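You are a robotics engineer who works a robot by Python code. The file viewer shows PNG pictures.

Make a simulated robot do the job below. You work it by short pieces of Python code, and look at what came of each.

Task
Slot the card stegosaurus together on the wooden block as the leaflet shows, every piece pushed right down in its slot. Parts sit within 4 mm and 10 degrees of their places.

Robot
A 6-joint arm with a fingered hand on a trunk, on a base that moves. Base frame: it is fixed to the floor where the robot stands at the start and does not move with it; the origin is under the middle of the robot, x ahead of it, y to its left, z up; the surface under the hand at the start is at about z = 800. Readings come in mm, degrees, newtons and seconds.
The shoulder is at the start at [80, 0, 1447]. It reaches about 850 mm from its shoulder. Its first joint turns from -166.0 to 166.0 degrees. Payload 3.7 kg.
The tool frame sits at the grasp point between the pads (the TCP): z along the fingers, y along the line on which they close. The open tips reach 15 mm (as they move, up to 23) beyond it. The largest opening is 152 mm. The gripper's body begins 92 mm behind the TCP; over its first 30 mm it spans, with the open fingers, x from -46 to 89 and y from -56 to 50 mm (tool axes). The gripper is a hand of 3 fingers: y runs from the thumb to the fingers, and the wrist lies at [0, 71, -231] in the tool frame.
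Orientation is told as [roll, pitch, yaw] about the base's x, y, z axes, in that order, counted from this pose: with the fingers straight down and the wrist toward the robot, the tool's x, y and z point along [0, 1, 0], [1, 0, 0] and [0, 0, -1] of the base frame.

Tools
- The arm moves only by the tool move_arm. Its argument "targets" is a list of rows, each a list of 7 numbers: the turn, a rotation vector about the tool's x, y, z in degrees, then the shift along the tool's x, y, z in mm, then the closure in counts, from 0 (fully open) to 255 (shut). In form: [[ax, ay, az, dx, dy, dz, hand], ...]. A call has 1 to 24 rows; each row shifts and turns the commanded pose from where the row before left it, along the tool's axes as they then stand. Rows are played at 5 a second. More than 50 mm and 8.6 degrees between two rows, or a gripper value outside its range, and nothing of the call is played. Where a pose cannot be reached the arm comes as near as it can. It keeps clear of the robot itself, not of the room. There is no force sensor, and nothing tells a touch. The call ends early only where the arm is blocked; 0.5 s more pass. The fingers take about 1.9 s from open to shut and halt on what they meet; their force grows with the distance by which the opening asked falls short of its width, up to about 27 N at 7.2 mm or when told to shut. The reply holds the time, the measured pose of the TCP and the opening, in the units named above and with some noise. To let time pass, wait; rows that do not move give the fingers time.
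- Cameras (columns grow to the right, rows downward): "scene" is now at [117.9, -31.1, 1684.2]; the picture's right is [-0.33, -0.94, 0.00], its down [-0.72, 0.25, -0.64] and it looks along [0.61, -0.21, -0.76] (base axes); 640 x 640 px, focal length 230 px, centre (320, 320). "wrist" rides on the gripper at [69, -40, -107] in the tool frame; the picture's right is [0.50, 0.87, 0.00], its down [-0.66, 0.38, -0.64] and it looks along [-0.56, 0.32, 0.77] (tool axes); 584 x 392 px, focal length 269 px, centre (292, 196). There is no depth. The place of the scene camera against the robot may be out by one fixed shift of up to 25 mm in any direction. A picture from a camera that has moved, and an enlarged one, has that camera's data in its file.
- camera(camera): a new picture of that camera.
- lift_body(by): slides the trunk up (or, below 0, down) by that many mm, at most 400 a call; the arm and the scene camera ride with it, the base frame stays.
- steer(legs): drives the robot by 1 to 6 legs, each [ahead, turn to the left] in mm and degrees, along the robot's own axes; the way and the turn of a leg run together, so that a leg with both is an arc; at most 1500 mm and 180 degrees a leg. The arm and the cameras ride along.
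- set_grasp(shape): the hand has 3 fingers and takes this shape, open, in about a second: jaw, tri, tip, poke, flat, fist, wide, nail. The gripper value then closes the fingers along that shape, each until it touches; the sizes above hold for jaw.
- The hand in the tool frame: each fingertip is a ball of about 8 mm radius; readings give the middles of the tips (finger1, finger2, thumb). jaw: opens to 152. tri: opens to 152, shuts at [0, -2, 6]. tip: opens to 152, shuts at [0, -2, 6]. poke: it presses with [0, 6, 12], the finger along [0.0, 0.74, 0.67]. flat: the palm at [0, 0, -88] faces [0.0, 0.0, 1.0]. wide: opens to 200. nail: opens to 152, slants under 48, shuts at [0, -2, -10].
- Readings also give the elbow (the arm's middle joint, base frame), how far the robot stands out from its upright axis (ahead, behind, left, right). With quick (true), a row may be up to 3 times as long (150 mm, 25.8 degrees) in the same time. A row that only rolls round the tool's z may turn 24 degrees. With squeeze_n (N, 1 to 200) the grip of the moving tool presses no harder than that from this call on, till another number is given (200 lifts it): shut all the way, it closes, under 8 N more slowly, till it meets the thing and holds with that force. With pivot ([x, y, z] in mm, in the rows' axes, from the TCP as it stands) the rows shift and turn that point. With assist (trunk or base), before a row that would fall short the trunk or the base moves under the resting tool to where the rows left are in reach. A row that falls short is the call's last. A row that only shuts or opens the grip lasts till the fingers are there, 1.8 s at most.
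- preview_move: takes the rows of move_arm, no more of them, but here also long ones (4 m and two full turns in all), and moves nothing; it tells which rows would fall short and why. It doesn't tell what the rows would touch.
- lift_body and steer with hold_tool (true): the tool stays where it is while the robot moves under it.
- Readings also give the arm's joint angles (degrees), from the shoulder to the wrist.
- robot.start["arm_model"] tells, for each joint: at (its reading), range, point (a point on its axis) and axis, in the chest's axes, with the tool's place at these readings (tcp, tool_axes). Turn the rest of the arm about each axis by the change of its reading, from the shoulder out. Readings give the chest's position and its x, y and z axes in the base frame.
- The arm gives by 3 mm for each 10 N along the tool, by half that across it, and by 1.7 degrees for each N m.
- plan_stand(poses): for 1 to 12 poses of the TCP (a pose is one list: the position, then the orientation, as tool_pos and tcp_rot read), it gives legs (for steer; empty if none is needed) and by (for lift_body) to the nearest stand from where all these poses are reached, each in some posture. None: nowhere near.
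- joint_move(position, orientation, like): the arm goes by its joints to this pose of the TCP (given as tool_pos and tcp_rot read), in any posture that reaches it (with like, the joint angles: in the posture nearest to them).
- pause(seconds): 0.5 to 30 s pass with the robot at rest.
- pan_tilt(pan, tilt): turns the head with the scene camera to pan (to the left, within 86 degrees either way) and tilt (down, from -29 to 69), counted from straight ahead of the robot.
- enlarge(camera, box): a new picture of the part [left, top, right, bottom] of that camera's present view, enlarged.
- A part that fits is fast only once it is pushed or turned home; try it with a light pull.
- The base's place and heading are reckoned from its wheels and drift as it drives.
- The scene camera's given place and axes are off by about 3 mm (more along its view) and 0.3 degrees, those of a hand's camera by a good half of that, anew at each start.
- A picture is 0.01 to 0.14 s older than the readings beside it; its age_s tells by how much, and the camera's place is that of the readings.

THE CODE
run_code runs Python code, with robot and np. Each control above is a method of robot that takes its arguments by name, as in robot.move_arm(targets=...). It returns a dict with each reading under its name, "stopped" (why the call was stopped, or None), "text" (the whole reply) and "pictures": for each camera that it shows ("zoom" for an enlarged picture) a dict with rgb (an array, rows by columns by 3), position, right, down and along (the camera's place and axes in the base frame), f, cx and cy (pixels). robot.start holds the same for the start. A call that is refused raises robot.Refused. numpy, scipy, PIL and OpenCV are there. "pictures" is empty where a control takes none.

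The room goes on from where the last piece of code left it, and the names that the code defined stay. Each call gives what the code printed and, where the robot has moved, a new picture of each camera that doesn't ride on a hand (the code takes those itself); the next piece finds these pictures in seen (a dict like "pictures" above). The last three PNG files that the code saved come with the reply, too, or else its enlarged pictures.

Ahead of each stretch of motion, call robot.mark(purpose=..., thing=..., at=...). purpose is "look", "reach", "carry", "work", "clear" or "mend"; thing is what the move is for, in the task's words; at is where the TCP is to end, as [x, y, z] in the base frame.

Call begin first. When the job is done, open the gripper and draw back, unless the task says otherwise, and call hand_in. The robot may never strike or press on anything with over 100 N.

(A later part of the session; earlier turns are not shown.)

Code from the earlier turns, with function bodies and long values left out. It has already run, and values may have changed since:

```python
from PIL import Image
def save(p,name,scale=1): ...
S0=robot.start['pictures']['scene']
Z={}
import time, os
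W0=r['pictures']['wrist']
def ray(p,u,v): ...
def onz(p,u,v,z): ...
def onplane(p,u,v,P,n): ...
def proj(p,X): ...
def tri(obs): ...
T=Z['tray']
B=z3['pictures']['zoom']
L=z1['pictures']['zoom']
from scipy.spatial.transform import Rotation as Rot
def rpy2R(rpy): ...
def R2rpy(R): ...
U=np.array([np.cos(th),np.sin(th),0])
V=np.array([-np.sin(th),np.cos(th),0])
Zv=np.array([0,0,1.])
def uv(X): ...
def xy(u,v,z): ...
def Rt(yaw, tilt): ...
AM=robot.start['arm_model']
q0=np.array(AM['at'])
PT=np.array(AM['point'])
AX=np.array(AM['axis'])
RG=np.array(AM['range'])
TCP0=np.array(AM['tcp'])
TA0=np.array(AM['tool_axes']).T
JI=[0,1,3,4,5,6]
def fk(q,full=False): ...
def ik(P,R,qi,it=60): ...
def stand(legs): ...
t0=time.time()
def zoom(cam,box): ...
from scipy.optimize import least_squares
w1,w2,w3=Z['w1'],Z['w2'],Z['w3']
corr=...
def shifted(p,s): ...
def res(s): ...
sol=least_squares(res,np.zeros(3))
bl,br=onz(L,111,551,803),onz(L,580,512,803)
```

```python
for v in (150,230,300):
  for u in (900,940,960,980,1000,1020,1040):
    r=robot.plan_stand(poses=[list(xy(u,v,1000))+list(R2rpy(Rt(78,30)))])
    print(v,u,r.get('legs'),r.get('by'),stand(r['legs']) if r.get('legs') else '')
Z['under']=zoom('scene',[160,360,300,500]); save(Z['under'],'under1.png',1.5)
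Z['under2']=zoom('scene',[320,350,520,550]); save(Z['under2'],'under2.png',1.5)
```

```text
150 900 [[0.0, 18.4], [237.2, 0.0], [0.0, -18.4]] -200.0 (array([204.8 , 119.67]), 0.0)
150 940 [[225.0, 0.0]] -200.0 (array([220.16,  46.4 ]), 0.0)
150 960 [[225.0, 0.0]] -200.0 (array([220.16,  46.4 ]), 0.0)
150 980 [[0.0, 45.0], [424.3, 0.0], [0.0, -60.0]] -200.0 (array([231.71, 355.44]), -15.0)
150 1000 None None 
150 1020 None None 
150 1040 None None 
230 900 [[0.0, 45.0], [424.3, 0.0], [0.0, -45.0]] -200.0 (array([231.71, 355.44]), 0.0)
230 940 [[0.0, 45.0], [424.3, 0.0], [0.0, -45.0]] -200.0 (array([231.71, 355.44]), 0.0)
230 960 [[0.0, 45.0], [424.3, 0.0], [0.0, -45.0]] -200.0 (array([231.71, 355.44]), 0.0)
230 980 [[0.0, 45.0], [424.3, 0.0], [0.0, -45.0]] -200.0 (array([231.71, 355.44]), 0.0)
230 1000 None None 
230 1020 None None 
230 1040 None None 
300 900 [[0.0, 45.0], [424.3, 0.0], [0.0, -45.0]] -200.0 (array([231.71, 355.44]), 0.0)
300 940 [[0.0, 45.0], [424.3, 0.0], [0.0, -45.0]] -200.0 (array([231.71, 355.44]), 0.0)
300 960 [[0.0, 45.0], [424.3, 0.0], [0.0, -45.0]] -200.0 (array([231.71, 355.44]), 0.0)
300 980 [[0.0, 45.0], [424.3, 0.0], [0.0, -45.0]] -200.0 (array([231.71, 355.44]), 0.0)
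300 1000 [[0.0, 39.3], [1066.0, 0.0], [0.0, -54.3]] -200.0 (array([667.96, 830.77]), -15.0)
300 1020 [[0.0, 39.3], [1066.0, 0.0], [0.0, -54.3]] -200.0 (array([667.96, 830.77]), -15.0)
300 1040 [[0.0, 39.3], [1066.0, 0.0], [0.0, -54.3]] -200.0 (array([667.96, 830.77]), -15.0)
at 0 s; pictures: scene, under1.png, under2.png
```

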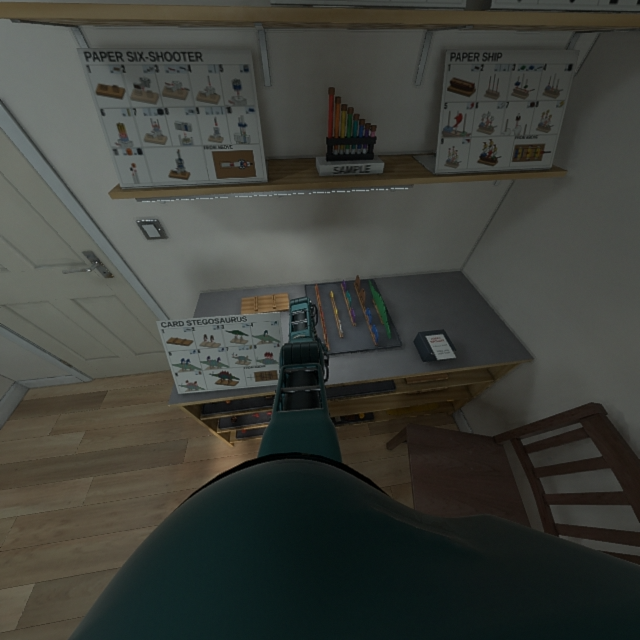

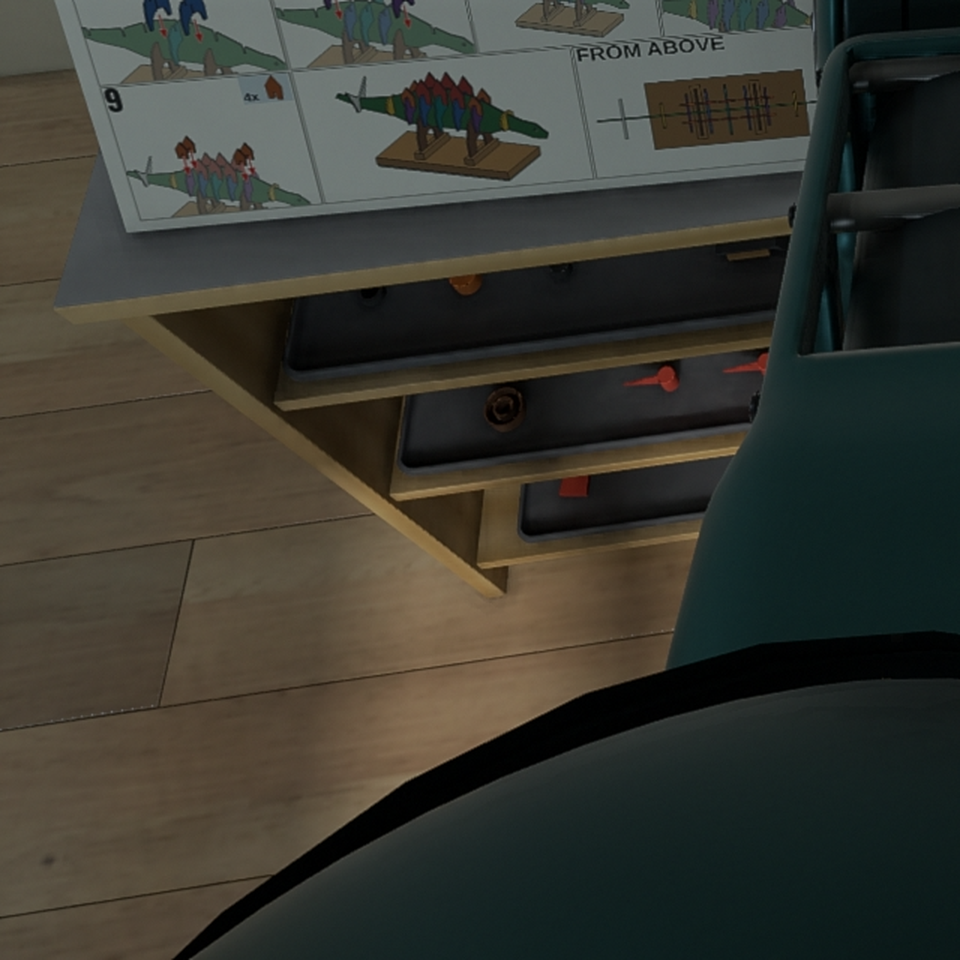

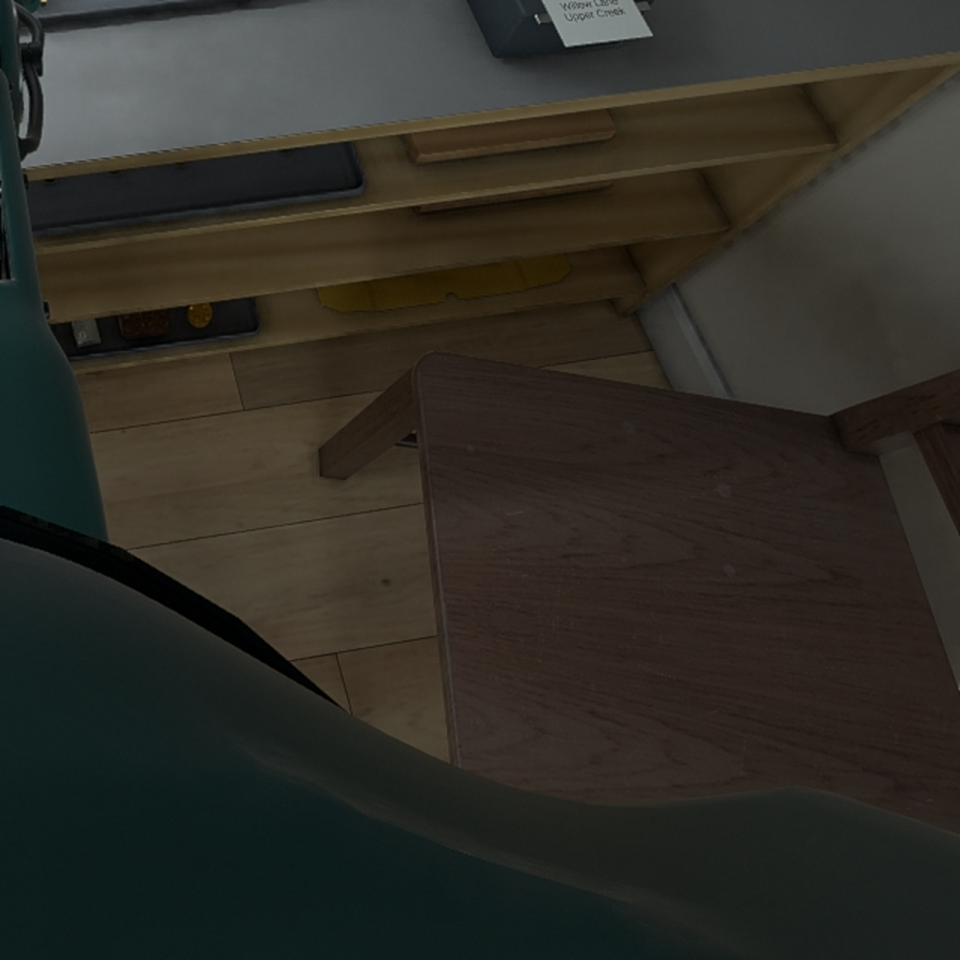

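```python
SH=sol.x.copy()
Ts=shifted(T,SH);Bs=shifted(B,SH);Ls=shifted(L,SH);S0s=shifted(S0,SH)
def onv(p,u,v,vv): return uv(onplane(p,u,v,xy(0,vv,0),V))
for n,q in dict(r1n=(345,1042),r1f=(196,258),r2n=(508,883),r2f=(378,338),r3n=(663,740),r3f=(513,230),r4n=(935,975),r4f=(668,218),r5n=(1022,722),r5f=(898,410)).items():
    print(n,uv(onz(Ts,q[0]/2,q[1]/2,808)))
print('blue',[onv(w2,a/2,b/2,-337.5)[[0,2]] for a,b in [(405,310),(375,390),(372,540),(415,612),(440,610),(458,562),(465,562),(465,625),(535,452),(540,556),(548,556),(558,464),(712,490),(708,430),(450,325),(665,416)]])
print('red1',[onv(w1,a/2.5,b/2.5,-117)[[0,2]] for a,b in [(598,205),(603,280),(662,403),(682,325),(665,255),(630,237)]])
print('orange',[onv(w1,a/2.5,b/2.5,-117)[[0,2]] for a,b in [(468,118),(468,168),(515,270),(548,215),(538,166),(504,153)]])
print('purple',[onv(w1,a/2.5,b/2.5,-264)[[0,2]] for a,b in [(408,582),(405,625),(412,690),(437,757),(457,723),(490,655),(493,716),(535,756),(555,795),(566,710),(557,652)]])
print('purple2 slot',onv(w1,915/2.5,896/2.5,-264),'teal',onv(w1,722/2.5,808/2.5,-264),'yellow',onv(w1,785/2.5,606/2.5,-191.5),onv(w1,812/2.5,672/2.5,-191.5),onv(w1,1008/2.5,727/2.5,-191.5))
print('leg tops',onv(Ts,712/2,140/2,-339),onv(Ts,776/2,305/2,-339),'feet',uv(onz(Ts,778/2,515/2,808)),uv(onz(Ts,712/2,340/2,808)))
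print('body',[onv(Ts,a/2,b/2,-413)[[0,2]] for a,b in [(845,180),(868,238),(912,310),(947,343),(976,378),(1000,422),(1022,484),(1040,560),(1063,690),(1105,890)]])
print('block',[uv(onz(Bs,*q,815)) for q in [(119,272),(444,233),(115,388),(460,348)]])
print('slots',[uv(onz(Bs,*q,827)) for q in [(219,262),(220,346),(343,245),(350,330)]])
Us=shifted(Z['under'],SH)
print('desk foot',uv(onz(Us,493/1.5,598/1.5,0)),'top corner',uv(onz(Us,56/1.5,307/1.5,797)),'edge',uv(onz(Us,790/1.5,215/1.5,797)))
print('edge by wrist',uv(onz(W0,265/2,440/2,797)),uv(onz(W0,632/2,2/2,797)))
for z in (1040,1050,1060,1070,1080):
    a,b=onz(Ls,6,207,z),onz(Ls,593,163,z);print(z,uv(a),uv(b),np.linalg.norm(a-b))
print(uv(onz(Ls,111,551,799)),uv(onz(Ls,580,512,799)))
```

```text
r1n [ 656.52 -119.56  808.  ]
r1f [1086.24 -116.92  808.  ]
r2n [ 718.7  -191.97  808.  ]
r2f [1022.3  -191.54  808.  ]
r3n [ 779.14 -266.16  808.  ]
r3f [1086.22 -265.72  808.  ]
r4n [ 656.75 -340.88  808.  ]
r4f [1085.03 -339.25  808.  ]
r5n [ 769.4  -410.02  808.  ]
r5f [ 947.13 -410.33  808.  ]
blue [array([665.02, 807.62]), array([662.25, 825.34]), array([668.13, 852.38]), array([679.75, 862.11]), array([684.85, 860.38]), array([686.88, 851.06]), array([688.38, 850.63]), array([690.64, 861.52]), array([700.03, 825.58]), array([704.7 , 844.84]), array([706.52, 844.32]), array([705.81, 826.22]), array([744.76, 819.6 ]), array([742.32, 807.26]), array([675.65, 807.  ]), array([730.7 , 807.96])]
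red1 [array([708.47, 804.45]), array([704.69, 827.26]), array([717.13, 851.88]), array([731.75, 825.72]), array([731.6 , 806.37]), array([718.65, 808.1 ])]
orange [array([666.24, 804.21]), array([664.26, 819.56]), array([675.04, 839.99]), array([689. , 818.2]), array([688.34, 804.72]), array([676.93, 807.78])]
purple [array([793.09, 807.61]), array([790.74, 821.23]), array([792.02, 839.2 ]), array([800.29, 854.75]), array([809.51, 843.21]), array([826.59, 818.82]), array([825.2 , 836.88]), array([841.99, 843.42]), array([848.91, 852.28]), array([859.26, 825.52]), array([858.68, 808.01])]
purple2 slot [1040.13 -264.    837.47] teal [ 932.23 -264.    835.33] yellow [ 875.59 -191.5   814.51] [ 881.09 -191.5   831.95] [ 995.45 -191.5   815.37]
leg tops [1041.15 -339.    889.81] [ 931.91 -339.    892.34] feet [ 892.41 -342.19  808.  ] [1001.37 -340.    808.  ]
body [array([1063.65,  840.55]), array([1024.59,  839.64]), array([963.05, 852.28]), array([923.05, 870.23]), array([890.06, 881.62]), array([860.6 , 885.59]), array([829.65, 881.96]), array([799.28, 870.8 ]), array([753.78, 846.13]), array([681.58, 814.39])]
block [array([1035.12,  287.16,  815.  ]), array([1045.76,   44.64,  815.  ]), array([917.54, 280.01, 815.  ]), array([924.17,  38.15, 815.  ])]
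slots [array([1023.29,  210.45,  827.  ]), array([937.03, 205.77, 827.  ]), array([1029.58,  119.33,  827.  ]), array([940.69, 114.5 , 827.  ])]
desk foot [515.28 513.46   0.  ] top corner [502.69 521.84 797.  ] edge [502.7  116.86 797.  ]
edge by wrist [ 492.26 -268.21  797.  ] [505.    32.11 797.  ]
1040 [ 714.75  504.53 1040.  ] [ 701.65   61.63 1040.  ] 443.0925060514004
1050 [ 705.27  496.45 1050.  ] [ 692.38   60.5  1050.  ] 436.1428505738317
1060 [ 695.8   488.38 1060.  ] [ 683.11   59.37 1060.  ] 429.1931950962629
1070 [ 686.32  480.3  1070.  ] [ 673.84   58.25 1070.  ] 422.2435396186941
1080 [ 676.85  472.23 1080.  ] [ 664.57   57.12 1080.  ] 415.29388414112543
[541.89 493.32 799.  ] [525.33 107.9  799.  ]
at 0 s; pictures: none, as the robot has not moved
```

```python
def Rz(a): return Rot.from_euler('z',a,degrees=True).as_matrix()
def rotv(ax,a): return Rot.from_rotvec(np.asarray(ax,float)/np.linalg.norm(ax)*np.radians(a)).as_matrix()
TH=-11.9
def Rg(side,tilt,turn=0.,lean=0.):
    # side +1: tool y to the left (A), -1: to the right (B); tilt: wrist toward robot; turn about z afterwards
    return Rz(turn)@rotv(-V,tilt)@rpy2R([0,0,TH+90*side])@rotv([1,0,0],lean)
# closed-form-ish IK in chest frame, fast
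WOFF=TA0.T@(PT[5]-TCP0); FL=TA0.T@AX[6]; print(WOFF,FL)
SHO=PT[1].copy()
def ik_all(P,R,seeds=None):
    W=P+R@WOFF; d=W-SHO
    if np.linalg.norm(d)>607: return []
    a1=-np.degrees(np.arctan2(d[1],d[0]))
    out=[]
    for s in (seeds or [(-80,-70,-60),(80,-70,60),(-30,-50,150),(30,-50,-150),(-140,40,0),(140,40,0)]):
        D=np.linalg.norm(d);el=np.degrees(np.arctan2(-d[2],np.hypot(d[0],d[1])))
        b=np.degrees(np.arccos(np.clip((343.2**2+D*D-264**2)/(2*343.2*D),-1,1)));e=180-np.degrees(np.arccos(np.clip((343.2**2+264**2-D*D)/(2*343.2*264),-1,1)))
        q,er=ik(P,R,[a1,0,0,0,*s]if False else [a1,q0[1]+SG*(el-b-35.4),0,13.5+e,*s],25)
        if er<0.5 and not any(np.abs(q-o).max()<3 for o in out): out.append(q)
    return out
for dq in ([0,5,0,0,0,0,0],[0,0,0,20,0,0,0]):
    p,r,pts,axs=fk(q0+dq,True);print(dq,pts[2],pts[4])
print(fk(q0,True)[2])
```

```text
[  -0.05   70.62 -230.59] [ 0.   -0.64  0.77]
[0, 5, 0, 0, 0, 0, 0] [ 365.8   -76.82 -173.46] [ 610.69 -142.73 -246.63]
[0, 0, 0, 20, 0, 0, 0] [ 350.1  -72.6 -198.6] [ 604.93 -141.18 -203.64]
[[  79.9    0.1   98.3]
 [  79.9    0.1    0.1]
 [ 350.1  -72.6 -198.6]
 [ 420.8  -91.6 -252.2]
 [ 587.9 -136.6 -293.6]
 [ 543.  -136.6 -347.3]]
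at 0 s; pictures: none, as the robot has not moved
```

```python
L1,L2=343.2,264.0
def armpts(S,W):
    d=W-S;D=np.linalg.norm(d)
    if D>607.2: return None
    e=d/D; n=-Zv+e*e[2]; n/=np.linalg.norm(n)
    a=(L1*L1+D*D-L2*L2)/(2*D);h=np.sqrt(max(L1*L1-a*a,0))
    return S+a*e+h*n
LF=np.array([[525.,63,799],[542,493,799],[691,486,1066],[677,57,1066]]) # leaflet in uv
g=np.linspace(0,1,44)[:,None,None];hh=np.linspace(0.5,1,16)[None,:,None]
LFP=((LF[0]*(1-g)+LF[1]*g)*(1-hh)+(LF[3]*(1-g)+LF[2]*g)*hh).reshape(-1,3)
def segd(Pts,A,B):
    t=np.clip((Pts-A)@(B-A)/((B-A)@(B-A)),0,1);return np.linalg.norm(Pts-A-t[:,None]*(B-A),axis=1).min()
MU=np.array([U,V,Zv])
def clear_uv(S,Wr):
    E=armpts(S,Wr)
    if E is None: return None
    return min(segd(LFP,S,E),segd(LFP,E,Wr))
def best(Puv,R,S2,Dmax=602):
    Wr=np.array(Puv,float)+MU@R@WOFF
    Dh=np.hypot(*(Wr[:2]-S2))
    if Dh>Dmax: return None
    zs=Wr[2]+np.sqrt(Dmax**2-Dh**2)
    return round(clear_uv(np.r_[S2,zs],Wr)),round(zs)
def mintilt(Puv,side,S2,Dmax=602):
    for t in range(0,75):
        Wr=np.array(Puv,float)+MU@Rg(side,t)@WOFF
        if np.hypot(*(Wr[:2]-S2))<=Dmax: return t
    return None
picks=dict(legF=(1041,-339,876),legN=(932,-340,876),teal=(932,-266,858),blueF=(822,-340,850),purF=(1040,-266,843),purN=(825,-266,843),yelF=(995,-192,822),yelN=(876,-192,822),spike=(753,-192,822),body=(860,-411,870),o1066=(1066,-117,822),r1023=(1023,-117,830),o979=(979,-117,822),o936=(936,-118,822),r892=(892,-118,830))
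for vb in (-90,-40,20,80):
    S2=np.array([318.,vb]);print('vb',vb,{k:(mintilt(p,1,S2),mintilt(p,-1,S2)) for k,p in picks.items()})
places=dict(leg118=(983,117,890),leg209=(978,208,890),rib102=(984,102,925),rib163=(980,163,945),rib194=(979,194,940),rib224=(977,224,925),yel58=(986,58,900),yel265=(975,265,905),spike=(972,326,900))
for vb in (-90,-20,60):
  S2=np.array([318.,vb]);print('vb',vb)
  for k,p in places.items():
    for side in (1,-1):
        print('  ',k,'AB'[side<0],[(t,best(p,Rg(side,t,2.9),S2)) for t in (15,20,25,30,35,40,45,50)if best(p,Rg(side,t,2.9),S2)])
```

```text
vb -90 {'legF': (40, 68), 'legN': (10, 27), 'teal': (6, 17), 'blueF': (0, 0), 'purF': (35, 49), 'purN': (0, 0), 'yelF': (20, 26), 'yelN': (0, 0), 'spike': (0, 0), 'body': (0, 22), 'o1066': (40, 42), 'r1023': (27, 29), 'o979': (16, 17), 'o936': (5, 6), 'r892': (0, 0)}
vb -40 {'legF': (47, None), 'legN': (15, 38), 'teal': (9, 24), 'blueF': (0, 8), 'purF': (38, 60), 'purN': (0, 0), 'yelF': (21, 31), 'yelN': (0, 0), 'spike': (0, 0), 'body': (6, 36), 'o1066': (40, 46), 'r1023': (27, 32), 'o979': (15, 20), 'o936': (5, 9), 'r892': (0, 0)}
vb 20 {'legF': (58, None), 'legN': (22, 57), 'teal': (14, 35), 'blueF': (0, 22), 'purF': (44, None), 'purN': (0, 6), 'yelF': (24, 40), 'yelN': (0, 7), 'spike': (0, 0), 'body': (16, 66), 'o1066': (41, 53), 'r1023': (28, 38), 'o979': (16, 25), 'o936': (5, 14), 'r892': (0, 3)}
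vb 80 {'legF': (None, None), 'legN': (33, None), 'teal': (20, 52), 'blueF': (4, 43), 'purF': (55, None), 'purN': (0, 19), 'yelF': (29, 53), 'yelN': (0, 16), 'spike': (0, 0), 'body': (29, None), 'o1066': (44, 65), 'r1023': (31, 46), 'o979': (19, 32), 'o936': (8, 21), 'r892': (0, 9)}
vb -90
   leg118 A [(35, (14, 1173)), (40, (22, 1228)), (45, (18, 1256)), (50, (9, 1273))]
   leg118 B [(25, (80, 1236)), (30, (83, 1287)), (35, (81, 1319)), (40, (75, 1340)), (45, (66, 1353)), (50, (58, 1361))]
   leg209 A [(50, (3, 1090))]
   leg209 B [(30, (31, 1202)), (35, (40, 1256)), (40, (38, 1286)), (45, (31, 1305)), (50, (19, 1316))]
   rib102 A [(35, (59, 1239)), (40, (62, 1283)), (45, (56, 1307)), (50, (45, 1322))]
   rib102 B [(25, (113, 1280)), (30, (117, 1329)), (35, (114, 1360)), (40, (107, 1380)), (45, (97, 1393)), (50, (85, 1400))]
   rib163 A [(40, (42, 1166)), (45, (53, 1240)), (50, (48, 1270))]
   rib163 B [(25, (94, 1244)), (30, (108, 1313)), (35, (108, 1351)), (40, (101, 1375)), (45, (90, 1390)), (50, (77, 1398))]
   rib194 A [(50, (27, 1196))]
   rib194 B [(30, (88, 1272)), (35, (94, 1319)), (40, (90, 1347)), (45, (80, 1365)), (50, (68, 1375))]
   rib224 A []
   rib224 B [(30, (55, 1204)), (35, (69, 1272)), (40, (68, 1307)), (45, (61, 1328)), (50, (49, 1340))]
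   yel58 A [(30, (46, 1224)), (35, (53, 1274)), (40, (50, 1303)), (45, (42, 1321)), (50, (30, 1332))]
   yel58 B [(20, (111, 1192)), (25, (122, 1275)), (30, (124, 1318)), (35, (122, 1347)), (40, (116, 1365)), (45, (110, 1377)), (50, (103, 1384))]
   yel265 A []
   yel265 B [(35, (24, 1171)), (40, (34, 1233)), (45, (30, 1264)), (50, (21, 1281))]
   spike A []
   spike B [(45, (3, 1126)), (50, (3, 1181))]
vb -20
   leg118 A [(25, (21, 1155)), (30, (45, 1242)), (35, (48, 1283)), (40, (43, 1309)), (45, (34, 1325)), (50, (22, 1334))]
   leg118 B [(20, (60, 1210)), (25, (75, 1279)), (30, (78, 1319)), (35, (75, 1345)), (40, (68, 1363)), (45, (58, 1374)), (50, (47, 1380))]
   leg209 A [(35, (4, 1127)), (40, (15, 1205)), (45, (12, 1239)), (50, (4, 1258))]
   leg209 B [(25, (50, 1235)), (30, (59, 1286)), (35, (58, 1318)), (40, (51, 1339)), (45, (41, 1352)), (50, (28, 1359))]
   rib102 A [(25, (68, 1222)), (30, (84, 1292)), (35, (85, 1330)), (40, (79, 1354)), (45, (69, 1369)), (50, (56, 1377))]
   rib102 B [(20, (95, 1247)), (25, (111, 1315)), (30, (113, 1355)), (35, (110, 1381)), (40, (102, 1399)), (45, (91, 1410)), (50, (79, 1416))]
   rib163 A [(30, (74, 1221)), (35, (88, 1290)), (40, (86, 1325)), (45, (78, 1346)), (50, (66, 1358))]
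   rib163 B [(20, (92, 1241)), (25, (115, 1321)), (30, (120, 1364)), (35, (116, 1392)), (40, (108, 1411)), (45, (96, 1422)), (50, (81, 1429))]
   rib194 A [(35, (65, 1225)), (40, (71, 1278)), (45, (65, 1307)), (50, (55, 1323))]
   rib194 B [(25, (103, 1296)), (30, (110, 1344)), (35, (108, 1374)), (40, (100, 1394)), (45, (88, 1407)), (50, (74, 1414))]
   rib224 A [(40, (40, 1205)), (45, (40, 1249)), (50, (32, 1272))]
   rib224 B [(25, (79, 1255)), (30, (90, 1311)), (35, (89, 1345)), (40, (82, 1366)), (45, (71, 1380)), (50, (58, 1388))]
   yel58 A [(25, (62, 1251)), (30, (70, 1300)), (35, (69, 1332)), (40, (62, 1352)), (45, (51, 1365)), (50, (38, 1372))]
   yel58 B [(20, (94, 1222)), (25, (107, 1290)), (30, (110, 1330)), (35, (108, 1356)), (40, (103, 1374)), (45, (97, 1385)), (50, (90, 1391))]
   yel265 A [(45, (4, 1101)), (50, (5, 1175))]
   yel265 B [(25, (29, 1150)), (30, (58, 1251)), (35, (61, 1294)), (40, (56, 1320)), (45, (47, 1337)), (50, (34, 1346))]
   spike A []
   spike B [(35, (32, 1208)), (40, (35, 1253)), (45, (29, 1278)), (50, (19, 1293))]
vb 60
   leg118 A [(20, (40, 1194)), (25, (61, 1270)), (30, (66, 1311)), (35, (62, 1339)), (40, (54, 1357)), (45, (43, 1369)), (50, (29, 1375))]
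   leg118 B [(20, (53, 1226)), (25, (69, 1288)), (30, (72, 1326)), (35, (69, 1351)), (40, (61, 1368)), (45, (50, 1379)), (50, (37, 1384))]
   leg209 A [(25, (24, 1163)), (30, (45, 1245)), (35, (47, 1285)), (40, (42, 1310)), (45, (32, 1326)), (50, (19, 1335))]
   leg209 B [(20, (53, 1229)), (25, (68, 1290)), (30, (71, 1327)), (35, (67, 1353)), (40, (58, 1370)), (45, (46, 1380)), (50, (32, 1385))]
   rib102 A [(20, (79, 1241)), (25, (98, 1311)), (30, (101, 1352)), (35, (97, 1378)), (40, (88, 1396)), (45, (76, 1407)), (50, (62, 1413))]
   rib102 B [(20, (86, 1253)), (25, (103, 1318)), (30, (107, 1357)), (35, (103, 1383)), (40, (95, 1400)), (45, (84, 1411)), (50, (71, 1416))]
   rib163 A [(25, (105, 1292)), (30, (112, 1342)), (35, (109, 1374)), (40, (101, 1394)), (45, (89, 1407)), (50, (75, 1414))]
   rib163 B [(20, (112, 1293)), (25, (125, 1351)), (30, (126, 1387)), (35, (121, 1412)), (40, (111, 1428)), (45, (98, 1438)), (50, (83, 1443))]
   rib194 A [(25, (85, 1243)), (30, (99, 1309)), (35, (99, 1346)), (40, (92, 1370)), (45, (81, 1385)), (50, (67, 1393))]
   rib194 B [(20, (104, 1282)), (25, (118, 1342)), (30, (120, 1379)), (35, (115, 1404)), (40, (105, 1421)), (45, (92, 1431)), (50, (78, 1436))]
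   rib224 A [(30, (73, 1259)), (35, (77, 1305)), (40, (72, 1333)), (45, (62, 1350)), (50, (49, 1360))]
   rib224 B [(20, (86, 1258)), (25, (101, 1321)), (30, (104, 1359)), (35, (99, 1385)), (40, (90, 1402)), (45, (77, 1413)), (50, (63, 1418))]
   yel58 A [(20, (64, 1240)), (25, (79, 1301)), (30, (81, 1338)), (35, (77, 1363)), (40, (68, 1380)), (45, (56, 1390)), (50, (42, 1396))]
   yel58 B [(20, (61, 1189)), (25, (84, 1272)), (30, (91, 1316)), (35, (90, 1344)), (40, (86, 1363)), (45, (79, 1375)), (50, (72, 1381))]
   yel265 A [(35, (41, 1229)), (40, (42, 1269)), (45, (35, 1292)), (50, (23, 1306))]
   yel265 B [(20, (53, 1205)), (25, (75, 1283)), (30, (80, 1325)), (35, (76, 1352)), (40, (68, 1371)), (45, (56, 1382)), (50, (42, 1388))]
   spike A [(40, (4, 1118)), (45, (7, 1193)), (50, (2, 1223))]
   spike B [(25, (50, 1220)), (30, (62, 1279)), (35, (62, 1314)), (40, (55, 1336)), (45, (45, 1350)), (50, (31, 1358))]
at 0 s; pictures: none, as the robot has not moved
```

```python
import cv2
Z['arm']=zoom('scene',[220,285,390,455])
p=shifted(Z['arm'],SH); im=cv2.resize(np.ascontiguousarray(p['rgb']),None,fx=2,fy=2,interpolation=cv2.INTER_CUBIC)
im=np.clip(im.astype(float)*1.7,0,255).astype(np.uint8)
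CH=np.array([0.1,-0.3,1446.9])
def poly(im,p,X,col,s=2,closed=False,th=1):
    q=(proj(p,X)+0.0)*s; cv2.polylines(im,[np.round(q*16).astype(np.int32)],closed,col,th,cv2.LINE_AA,4)
def circ(c,ax,r):
    a=np.cross(ax,[0.3,0.2,1]);a/=np.linalg.norm(a);b=np.cross(ax,a);t=np.linspace(0,2*np.pi,40)[:,None];return c+r*(np.cos(t)*a+np.sin(t)*b)
poly(im,p,PT[[1,3,4,5,6]]+CH,(255,255,0))
for s in (-40,40): poly(im,p,circ(PT[3]+CH+s*AX[3],AX[3],40),(255,0,0))
for s in (-33,33): poly(im,p,circ(PT[5]+CH+s*AX[5],AX[5],30),(255,0,255))
poly(im,p,circ((PT[3]*0.7+PT[1]*0.3)+CH,(PT[3]-PT[1])/343,45),(0,255,0))
poly(im,p,circ(PT[4]+CH+AX[4]*60,AX[4],35),(0,255,255))
poly(im,p,circ(np.array([516.7+41.8,-136.6-73.4,917]),p['along'],8),(255,255,255))
Image.fromarray(im).save('arm.png')
```

```text
at 0 s; pictures: arm.png
```

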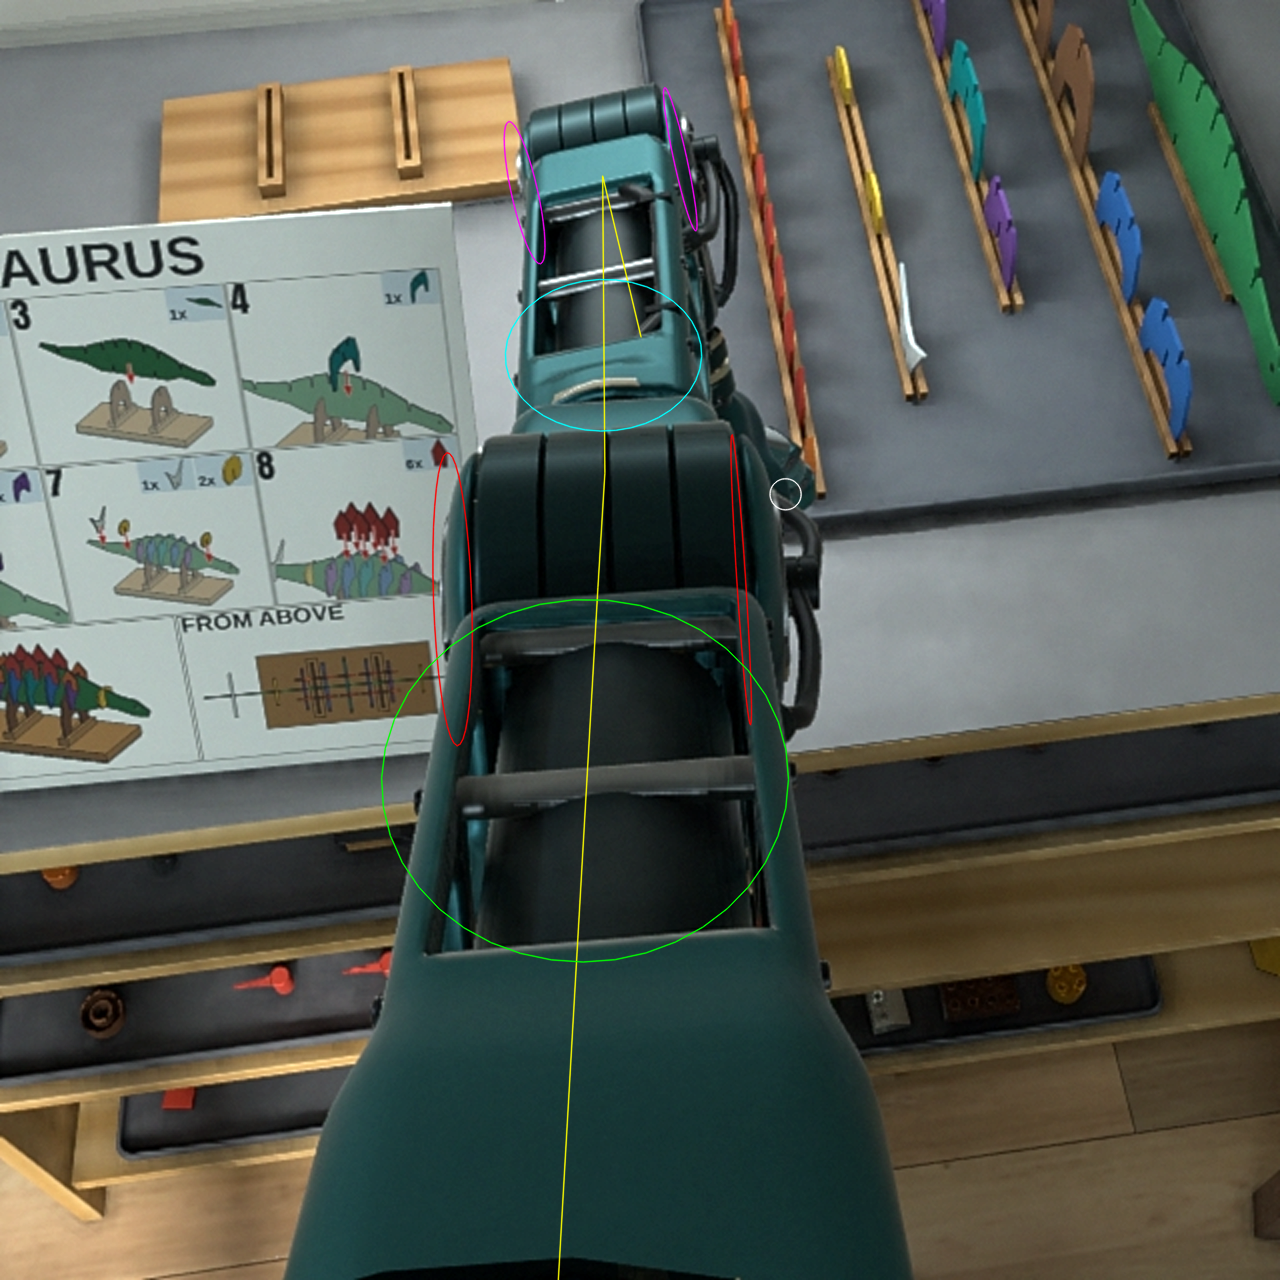

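```python
def drive_sim(p,h,legs):
    p=np.array(p,float)
    for a,t in legs:
        tr=np.radians(t); c=a if abs(t)<1e-6 else a*2*np.sin(tr/2)/tr
        p=p+c*np.array([np.cos(np.radians(h+t/2)),np.sin(np.radians(h+t/2))]);h+=t
    return p,h
tgt=xy(238,-78,0)[:2]
f=lambda x:[[0,x[0]],[x[1],0],[90,TH-x[0]]]
s=least_squares(lambda x:drive_sim([-0.8,0.9],0,f(x))[0]-tgt,[-33,160]);legs=[[round(float(a),1),round(float(b),1)] for a,b in f(s.x)];print(legs)
robot.mark(purpose='reach',thing='first leg piece of the stegosaurus',at=[float(v) for v in xy(755,-215,923)])
r=robot.steer(legs=legs);print(r['text'])
```

```text
[[0.0, -34.0], [163.2, 0.0], [90.0, 22.1]]
t: 4.7
tool_pos: [688.7, -371.2, 921.3]
tcp_rot: [0.1, 0.1, -12.8]
width: 151.7
shape: jaw
fingertips: [[72.8, 42.2, 6.1], [-73.4, 41.8, 6.2], [0.3, -84.1, 6.1]]
joint angles: [15.1, 48.9, 0.0, 27.4, -10.6, -114.9, -16.2]
elbow: [541.9, -273.8, 1248.5]
trunk travel left (down, up): [-808.0, 32.0]
robot x, y, heading: [213.1, -125.4, -12.8]
stands out: [647.0, 268.0, 304.0, 304.0]
chest position: [215.8, -125.5, 1445.8]
chest axes: [[0.9753, -0.2209, -0.0013], [0.2209, 0.9753, -0.0003], [0.0013, 0.0, 1.0]]
head pan, tilt: [-19.4, 49.9]
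at 5 s; pictures: scene
```

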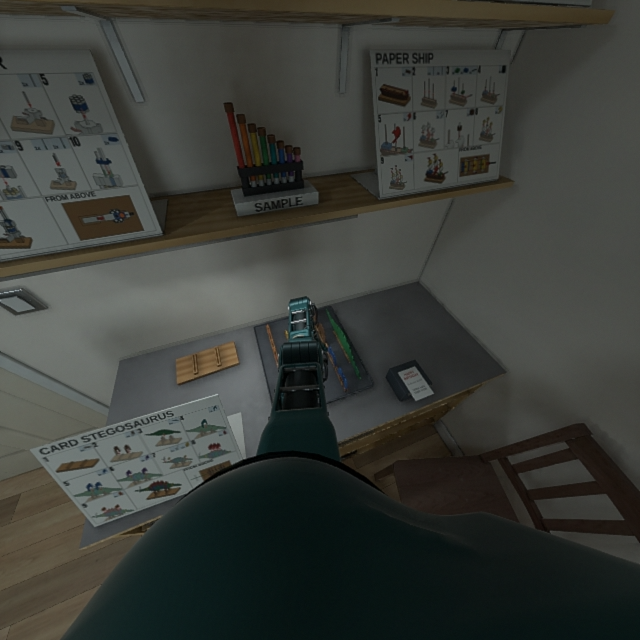

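```python
S1=seen['scene']
r=robot.camera(camera='wrist');W1=r['pictures']['wrist'];save(W1,'a.png',2)
Z['blk1']=zoom('scene',[155,310,262,417]);save(Z['blk1'],'b.png',1.5)
Z['lf1']=zoom('scene',[20,350,260,590]);save(Z['lf1'],'c.png',1.5)
print(W1['position'],uv(W1['position']),S1['position'])
```

```text
[ 665.7 -296.4 1027.9] [ 712.51 -152.76 1027.9 ] [ 324.4 -181.6 1684. ]
at 5 s; pictures: a.png, b.png, c.png
```

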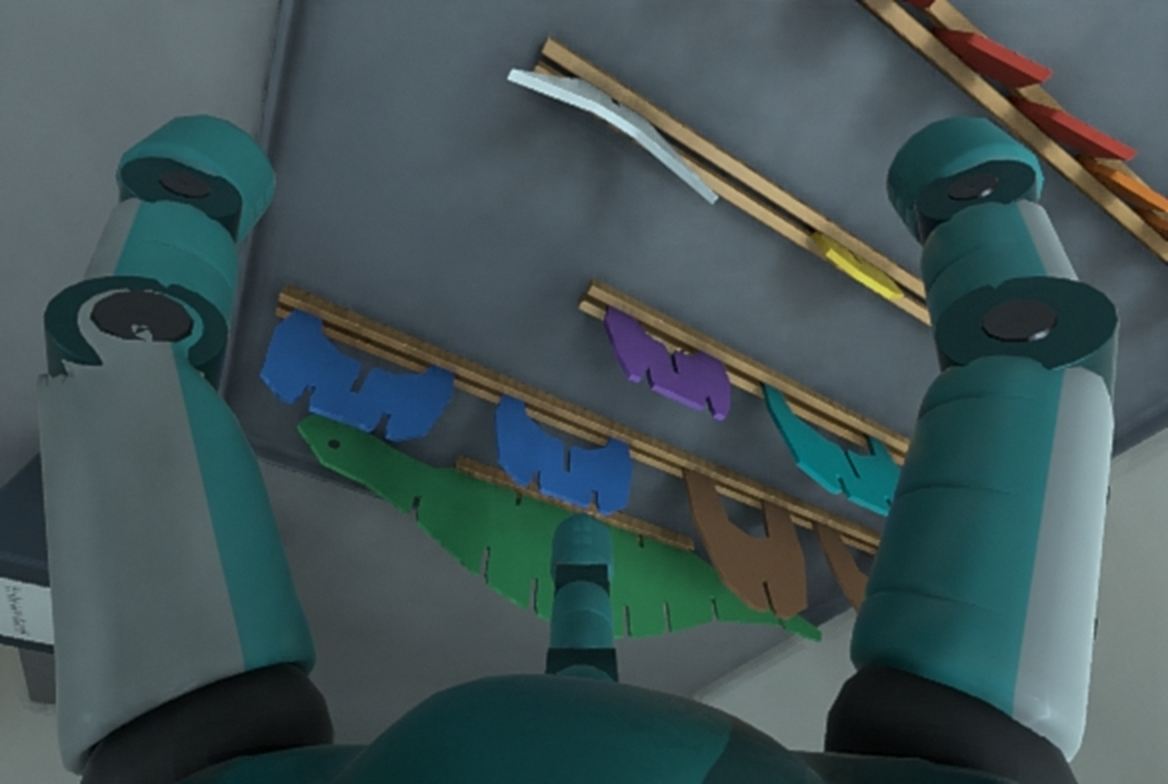

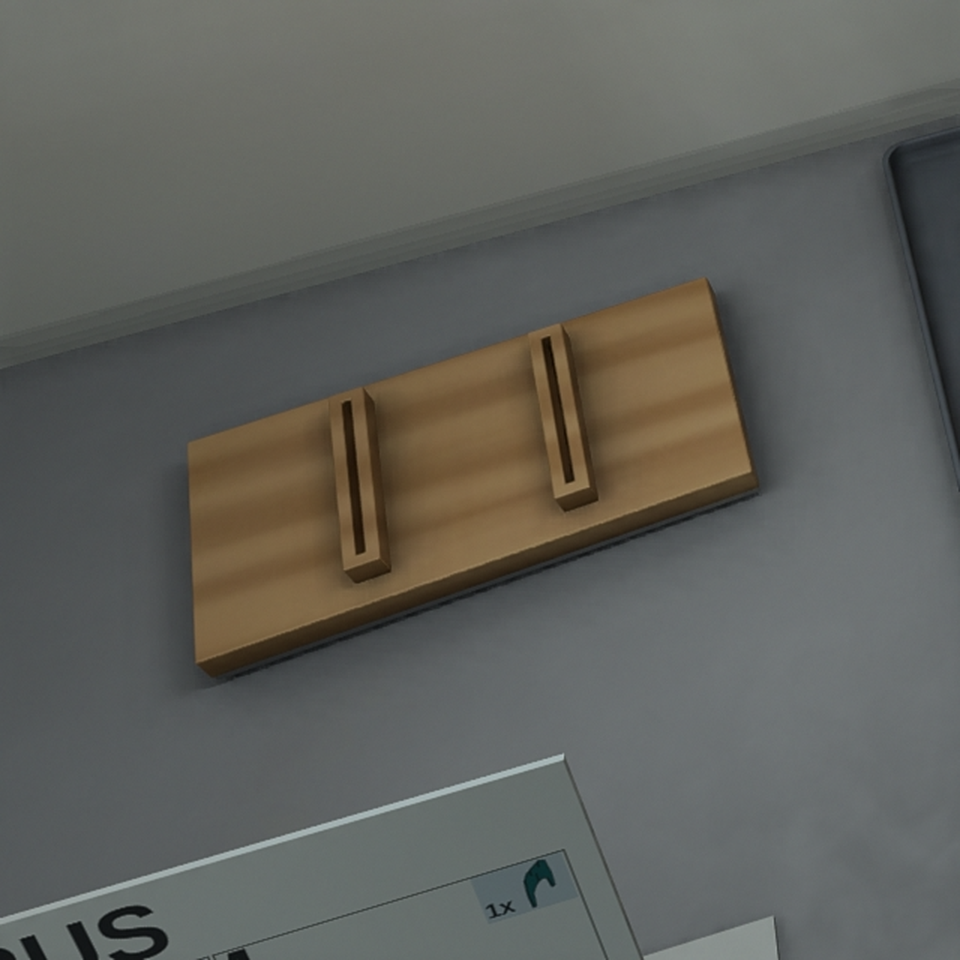

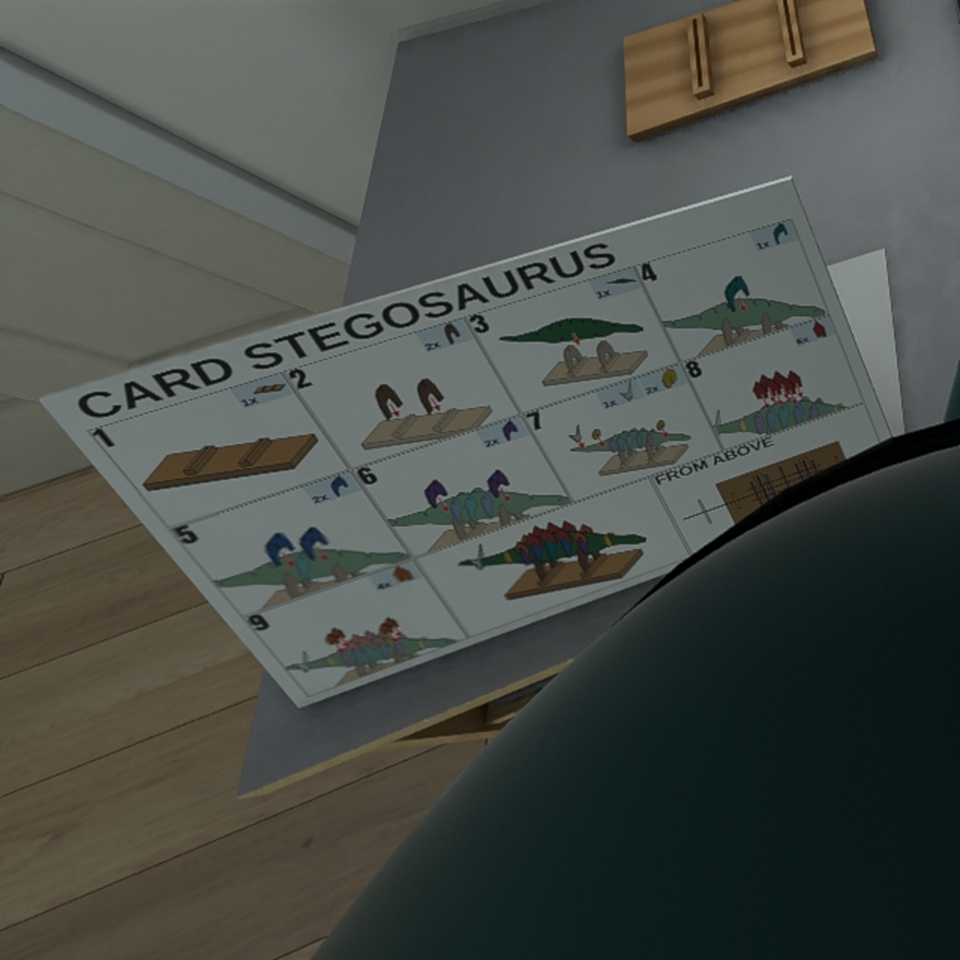

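```python
def mosaic(cam,box,k=6):
    """sharp picture of box (base pixels) at k times; returns a picture dict"""
    Wd,Hd=(584,392) if cam=='wrist' else (640,640)
    f0=269.3 if cam=='wrist' else 230.5; c0=(Wd/2,Hd/2)
    tw,thh=int(Wd/k),int(Hd/k)
    l,t,r_,b=[int(round(x)) for x in box]; l=max(l,0);t=max(t,0);r_=min(r_,Wd);b=min(b,Hd)
    nx=max(1,int(np.ceil((r_-l-2)/(tw-2))));ny=max(1,int(np.ceil((b-t-2)/(thh-2))))
    xs=np.round(np.linspace(l,r_-tw,nx)).astype(int) if nx>1 else [int(np.clip((l+r_-tw)//2,0,Wd-tw))]
    ys=np.round(np.linspace(t,b-thh,ny)).astype(int) if ny>1 else [int(np.clip((t+b-thh)//2,0,Hd-thh))]
    tiles=[zoom(cam,[x,y,x+tw,y+thh]) for y in ys for x in xs]
    f=tiles[0]['f'];cx=max(p['cx'] for p in tiles);cy=max(p['cy'] for p in tiles)
    Wm=int(round(cx-min(p['cx'] for p in tiles)))+Wd;Hm=int(round(cy-min(p['cy'] for p in tiles)))+Hd
    acc=np.zeros((Hm,Wm,3),np.float32);wt=np.zeros((Hm,Wm),np.float32)
    wy=np.minimum(np.arange(Hd)+1,Hd-np.arange(Hd)).clip(0,12);wx=np.minimum(np.arange(Wd)+1,Wd-np.arange(Wd)).clip(0,12);w0=np.outer(wy,wx).astype(np.float32)
    for p in tiles:
        M=np.float32([[1,0,cx-p['cx']],[0,1,cy-p['cy']]])
        w=cv2.warpAffine(w0,M,(Wm,Hm));acc+=cv2.warpAffine(np.asarray(p['rgb'],np.float32),M,(Wm,Hm),borderMode=cv2.BORDER_REPLICATE)*w[...,None];wt+=w
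    o=dict(rgb=(acc/np.maximum(wt,1e-3)[...,None]).clip(0,255).astype(np.uint8),f=f,cx=cx,cy=cy)
    for kk in ('position','right','down','along'): o[kk]=np.mean([p[kk] for p in tiles],0)
    o['sd']=np.std([p['position'] for p in tiles],0);o['n']=len(tiles)
    return o
t0=time.time()
M1=mosaic('wrist',[120,10,470,335],5);print(time.time()-t0,M1['rgb'].shape,M1['sd'],M1['n'],M1['f'])
save(M1,'a.png')
for i in range(3):
    r=robot.camera(camera='wrist');print(r.keys(),r['pictures']['wrist']['position'],r['pictures']['wrist']['along'])
```

```text
15.146714448928833 (1633, 1760, 3) [0. 0. 0.] 20 1353.5
dict_keys(['stopped', 'text', 'taken', 'pictures']) [ 665.7 -296.4 1027.9] [ 0.19 -0.62 -0.77]
dict_keys(['stopped', 'text', 'taken', 'pictures']) [ 665.7 -296.4 1027.9] [ 0.19 -0.62 -0.77]
dict_keys(['stopped', 'text', 'taken', 'pictures']) [ 665.7 -296.4 1027.9] [ 0.19 -0.62 -0.77]
at 5 s; pictures: a.png
```

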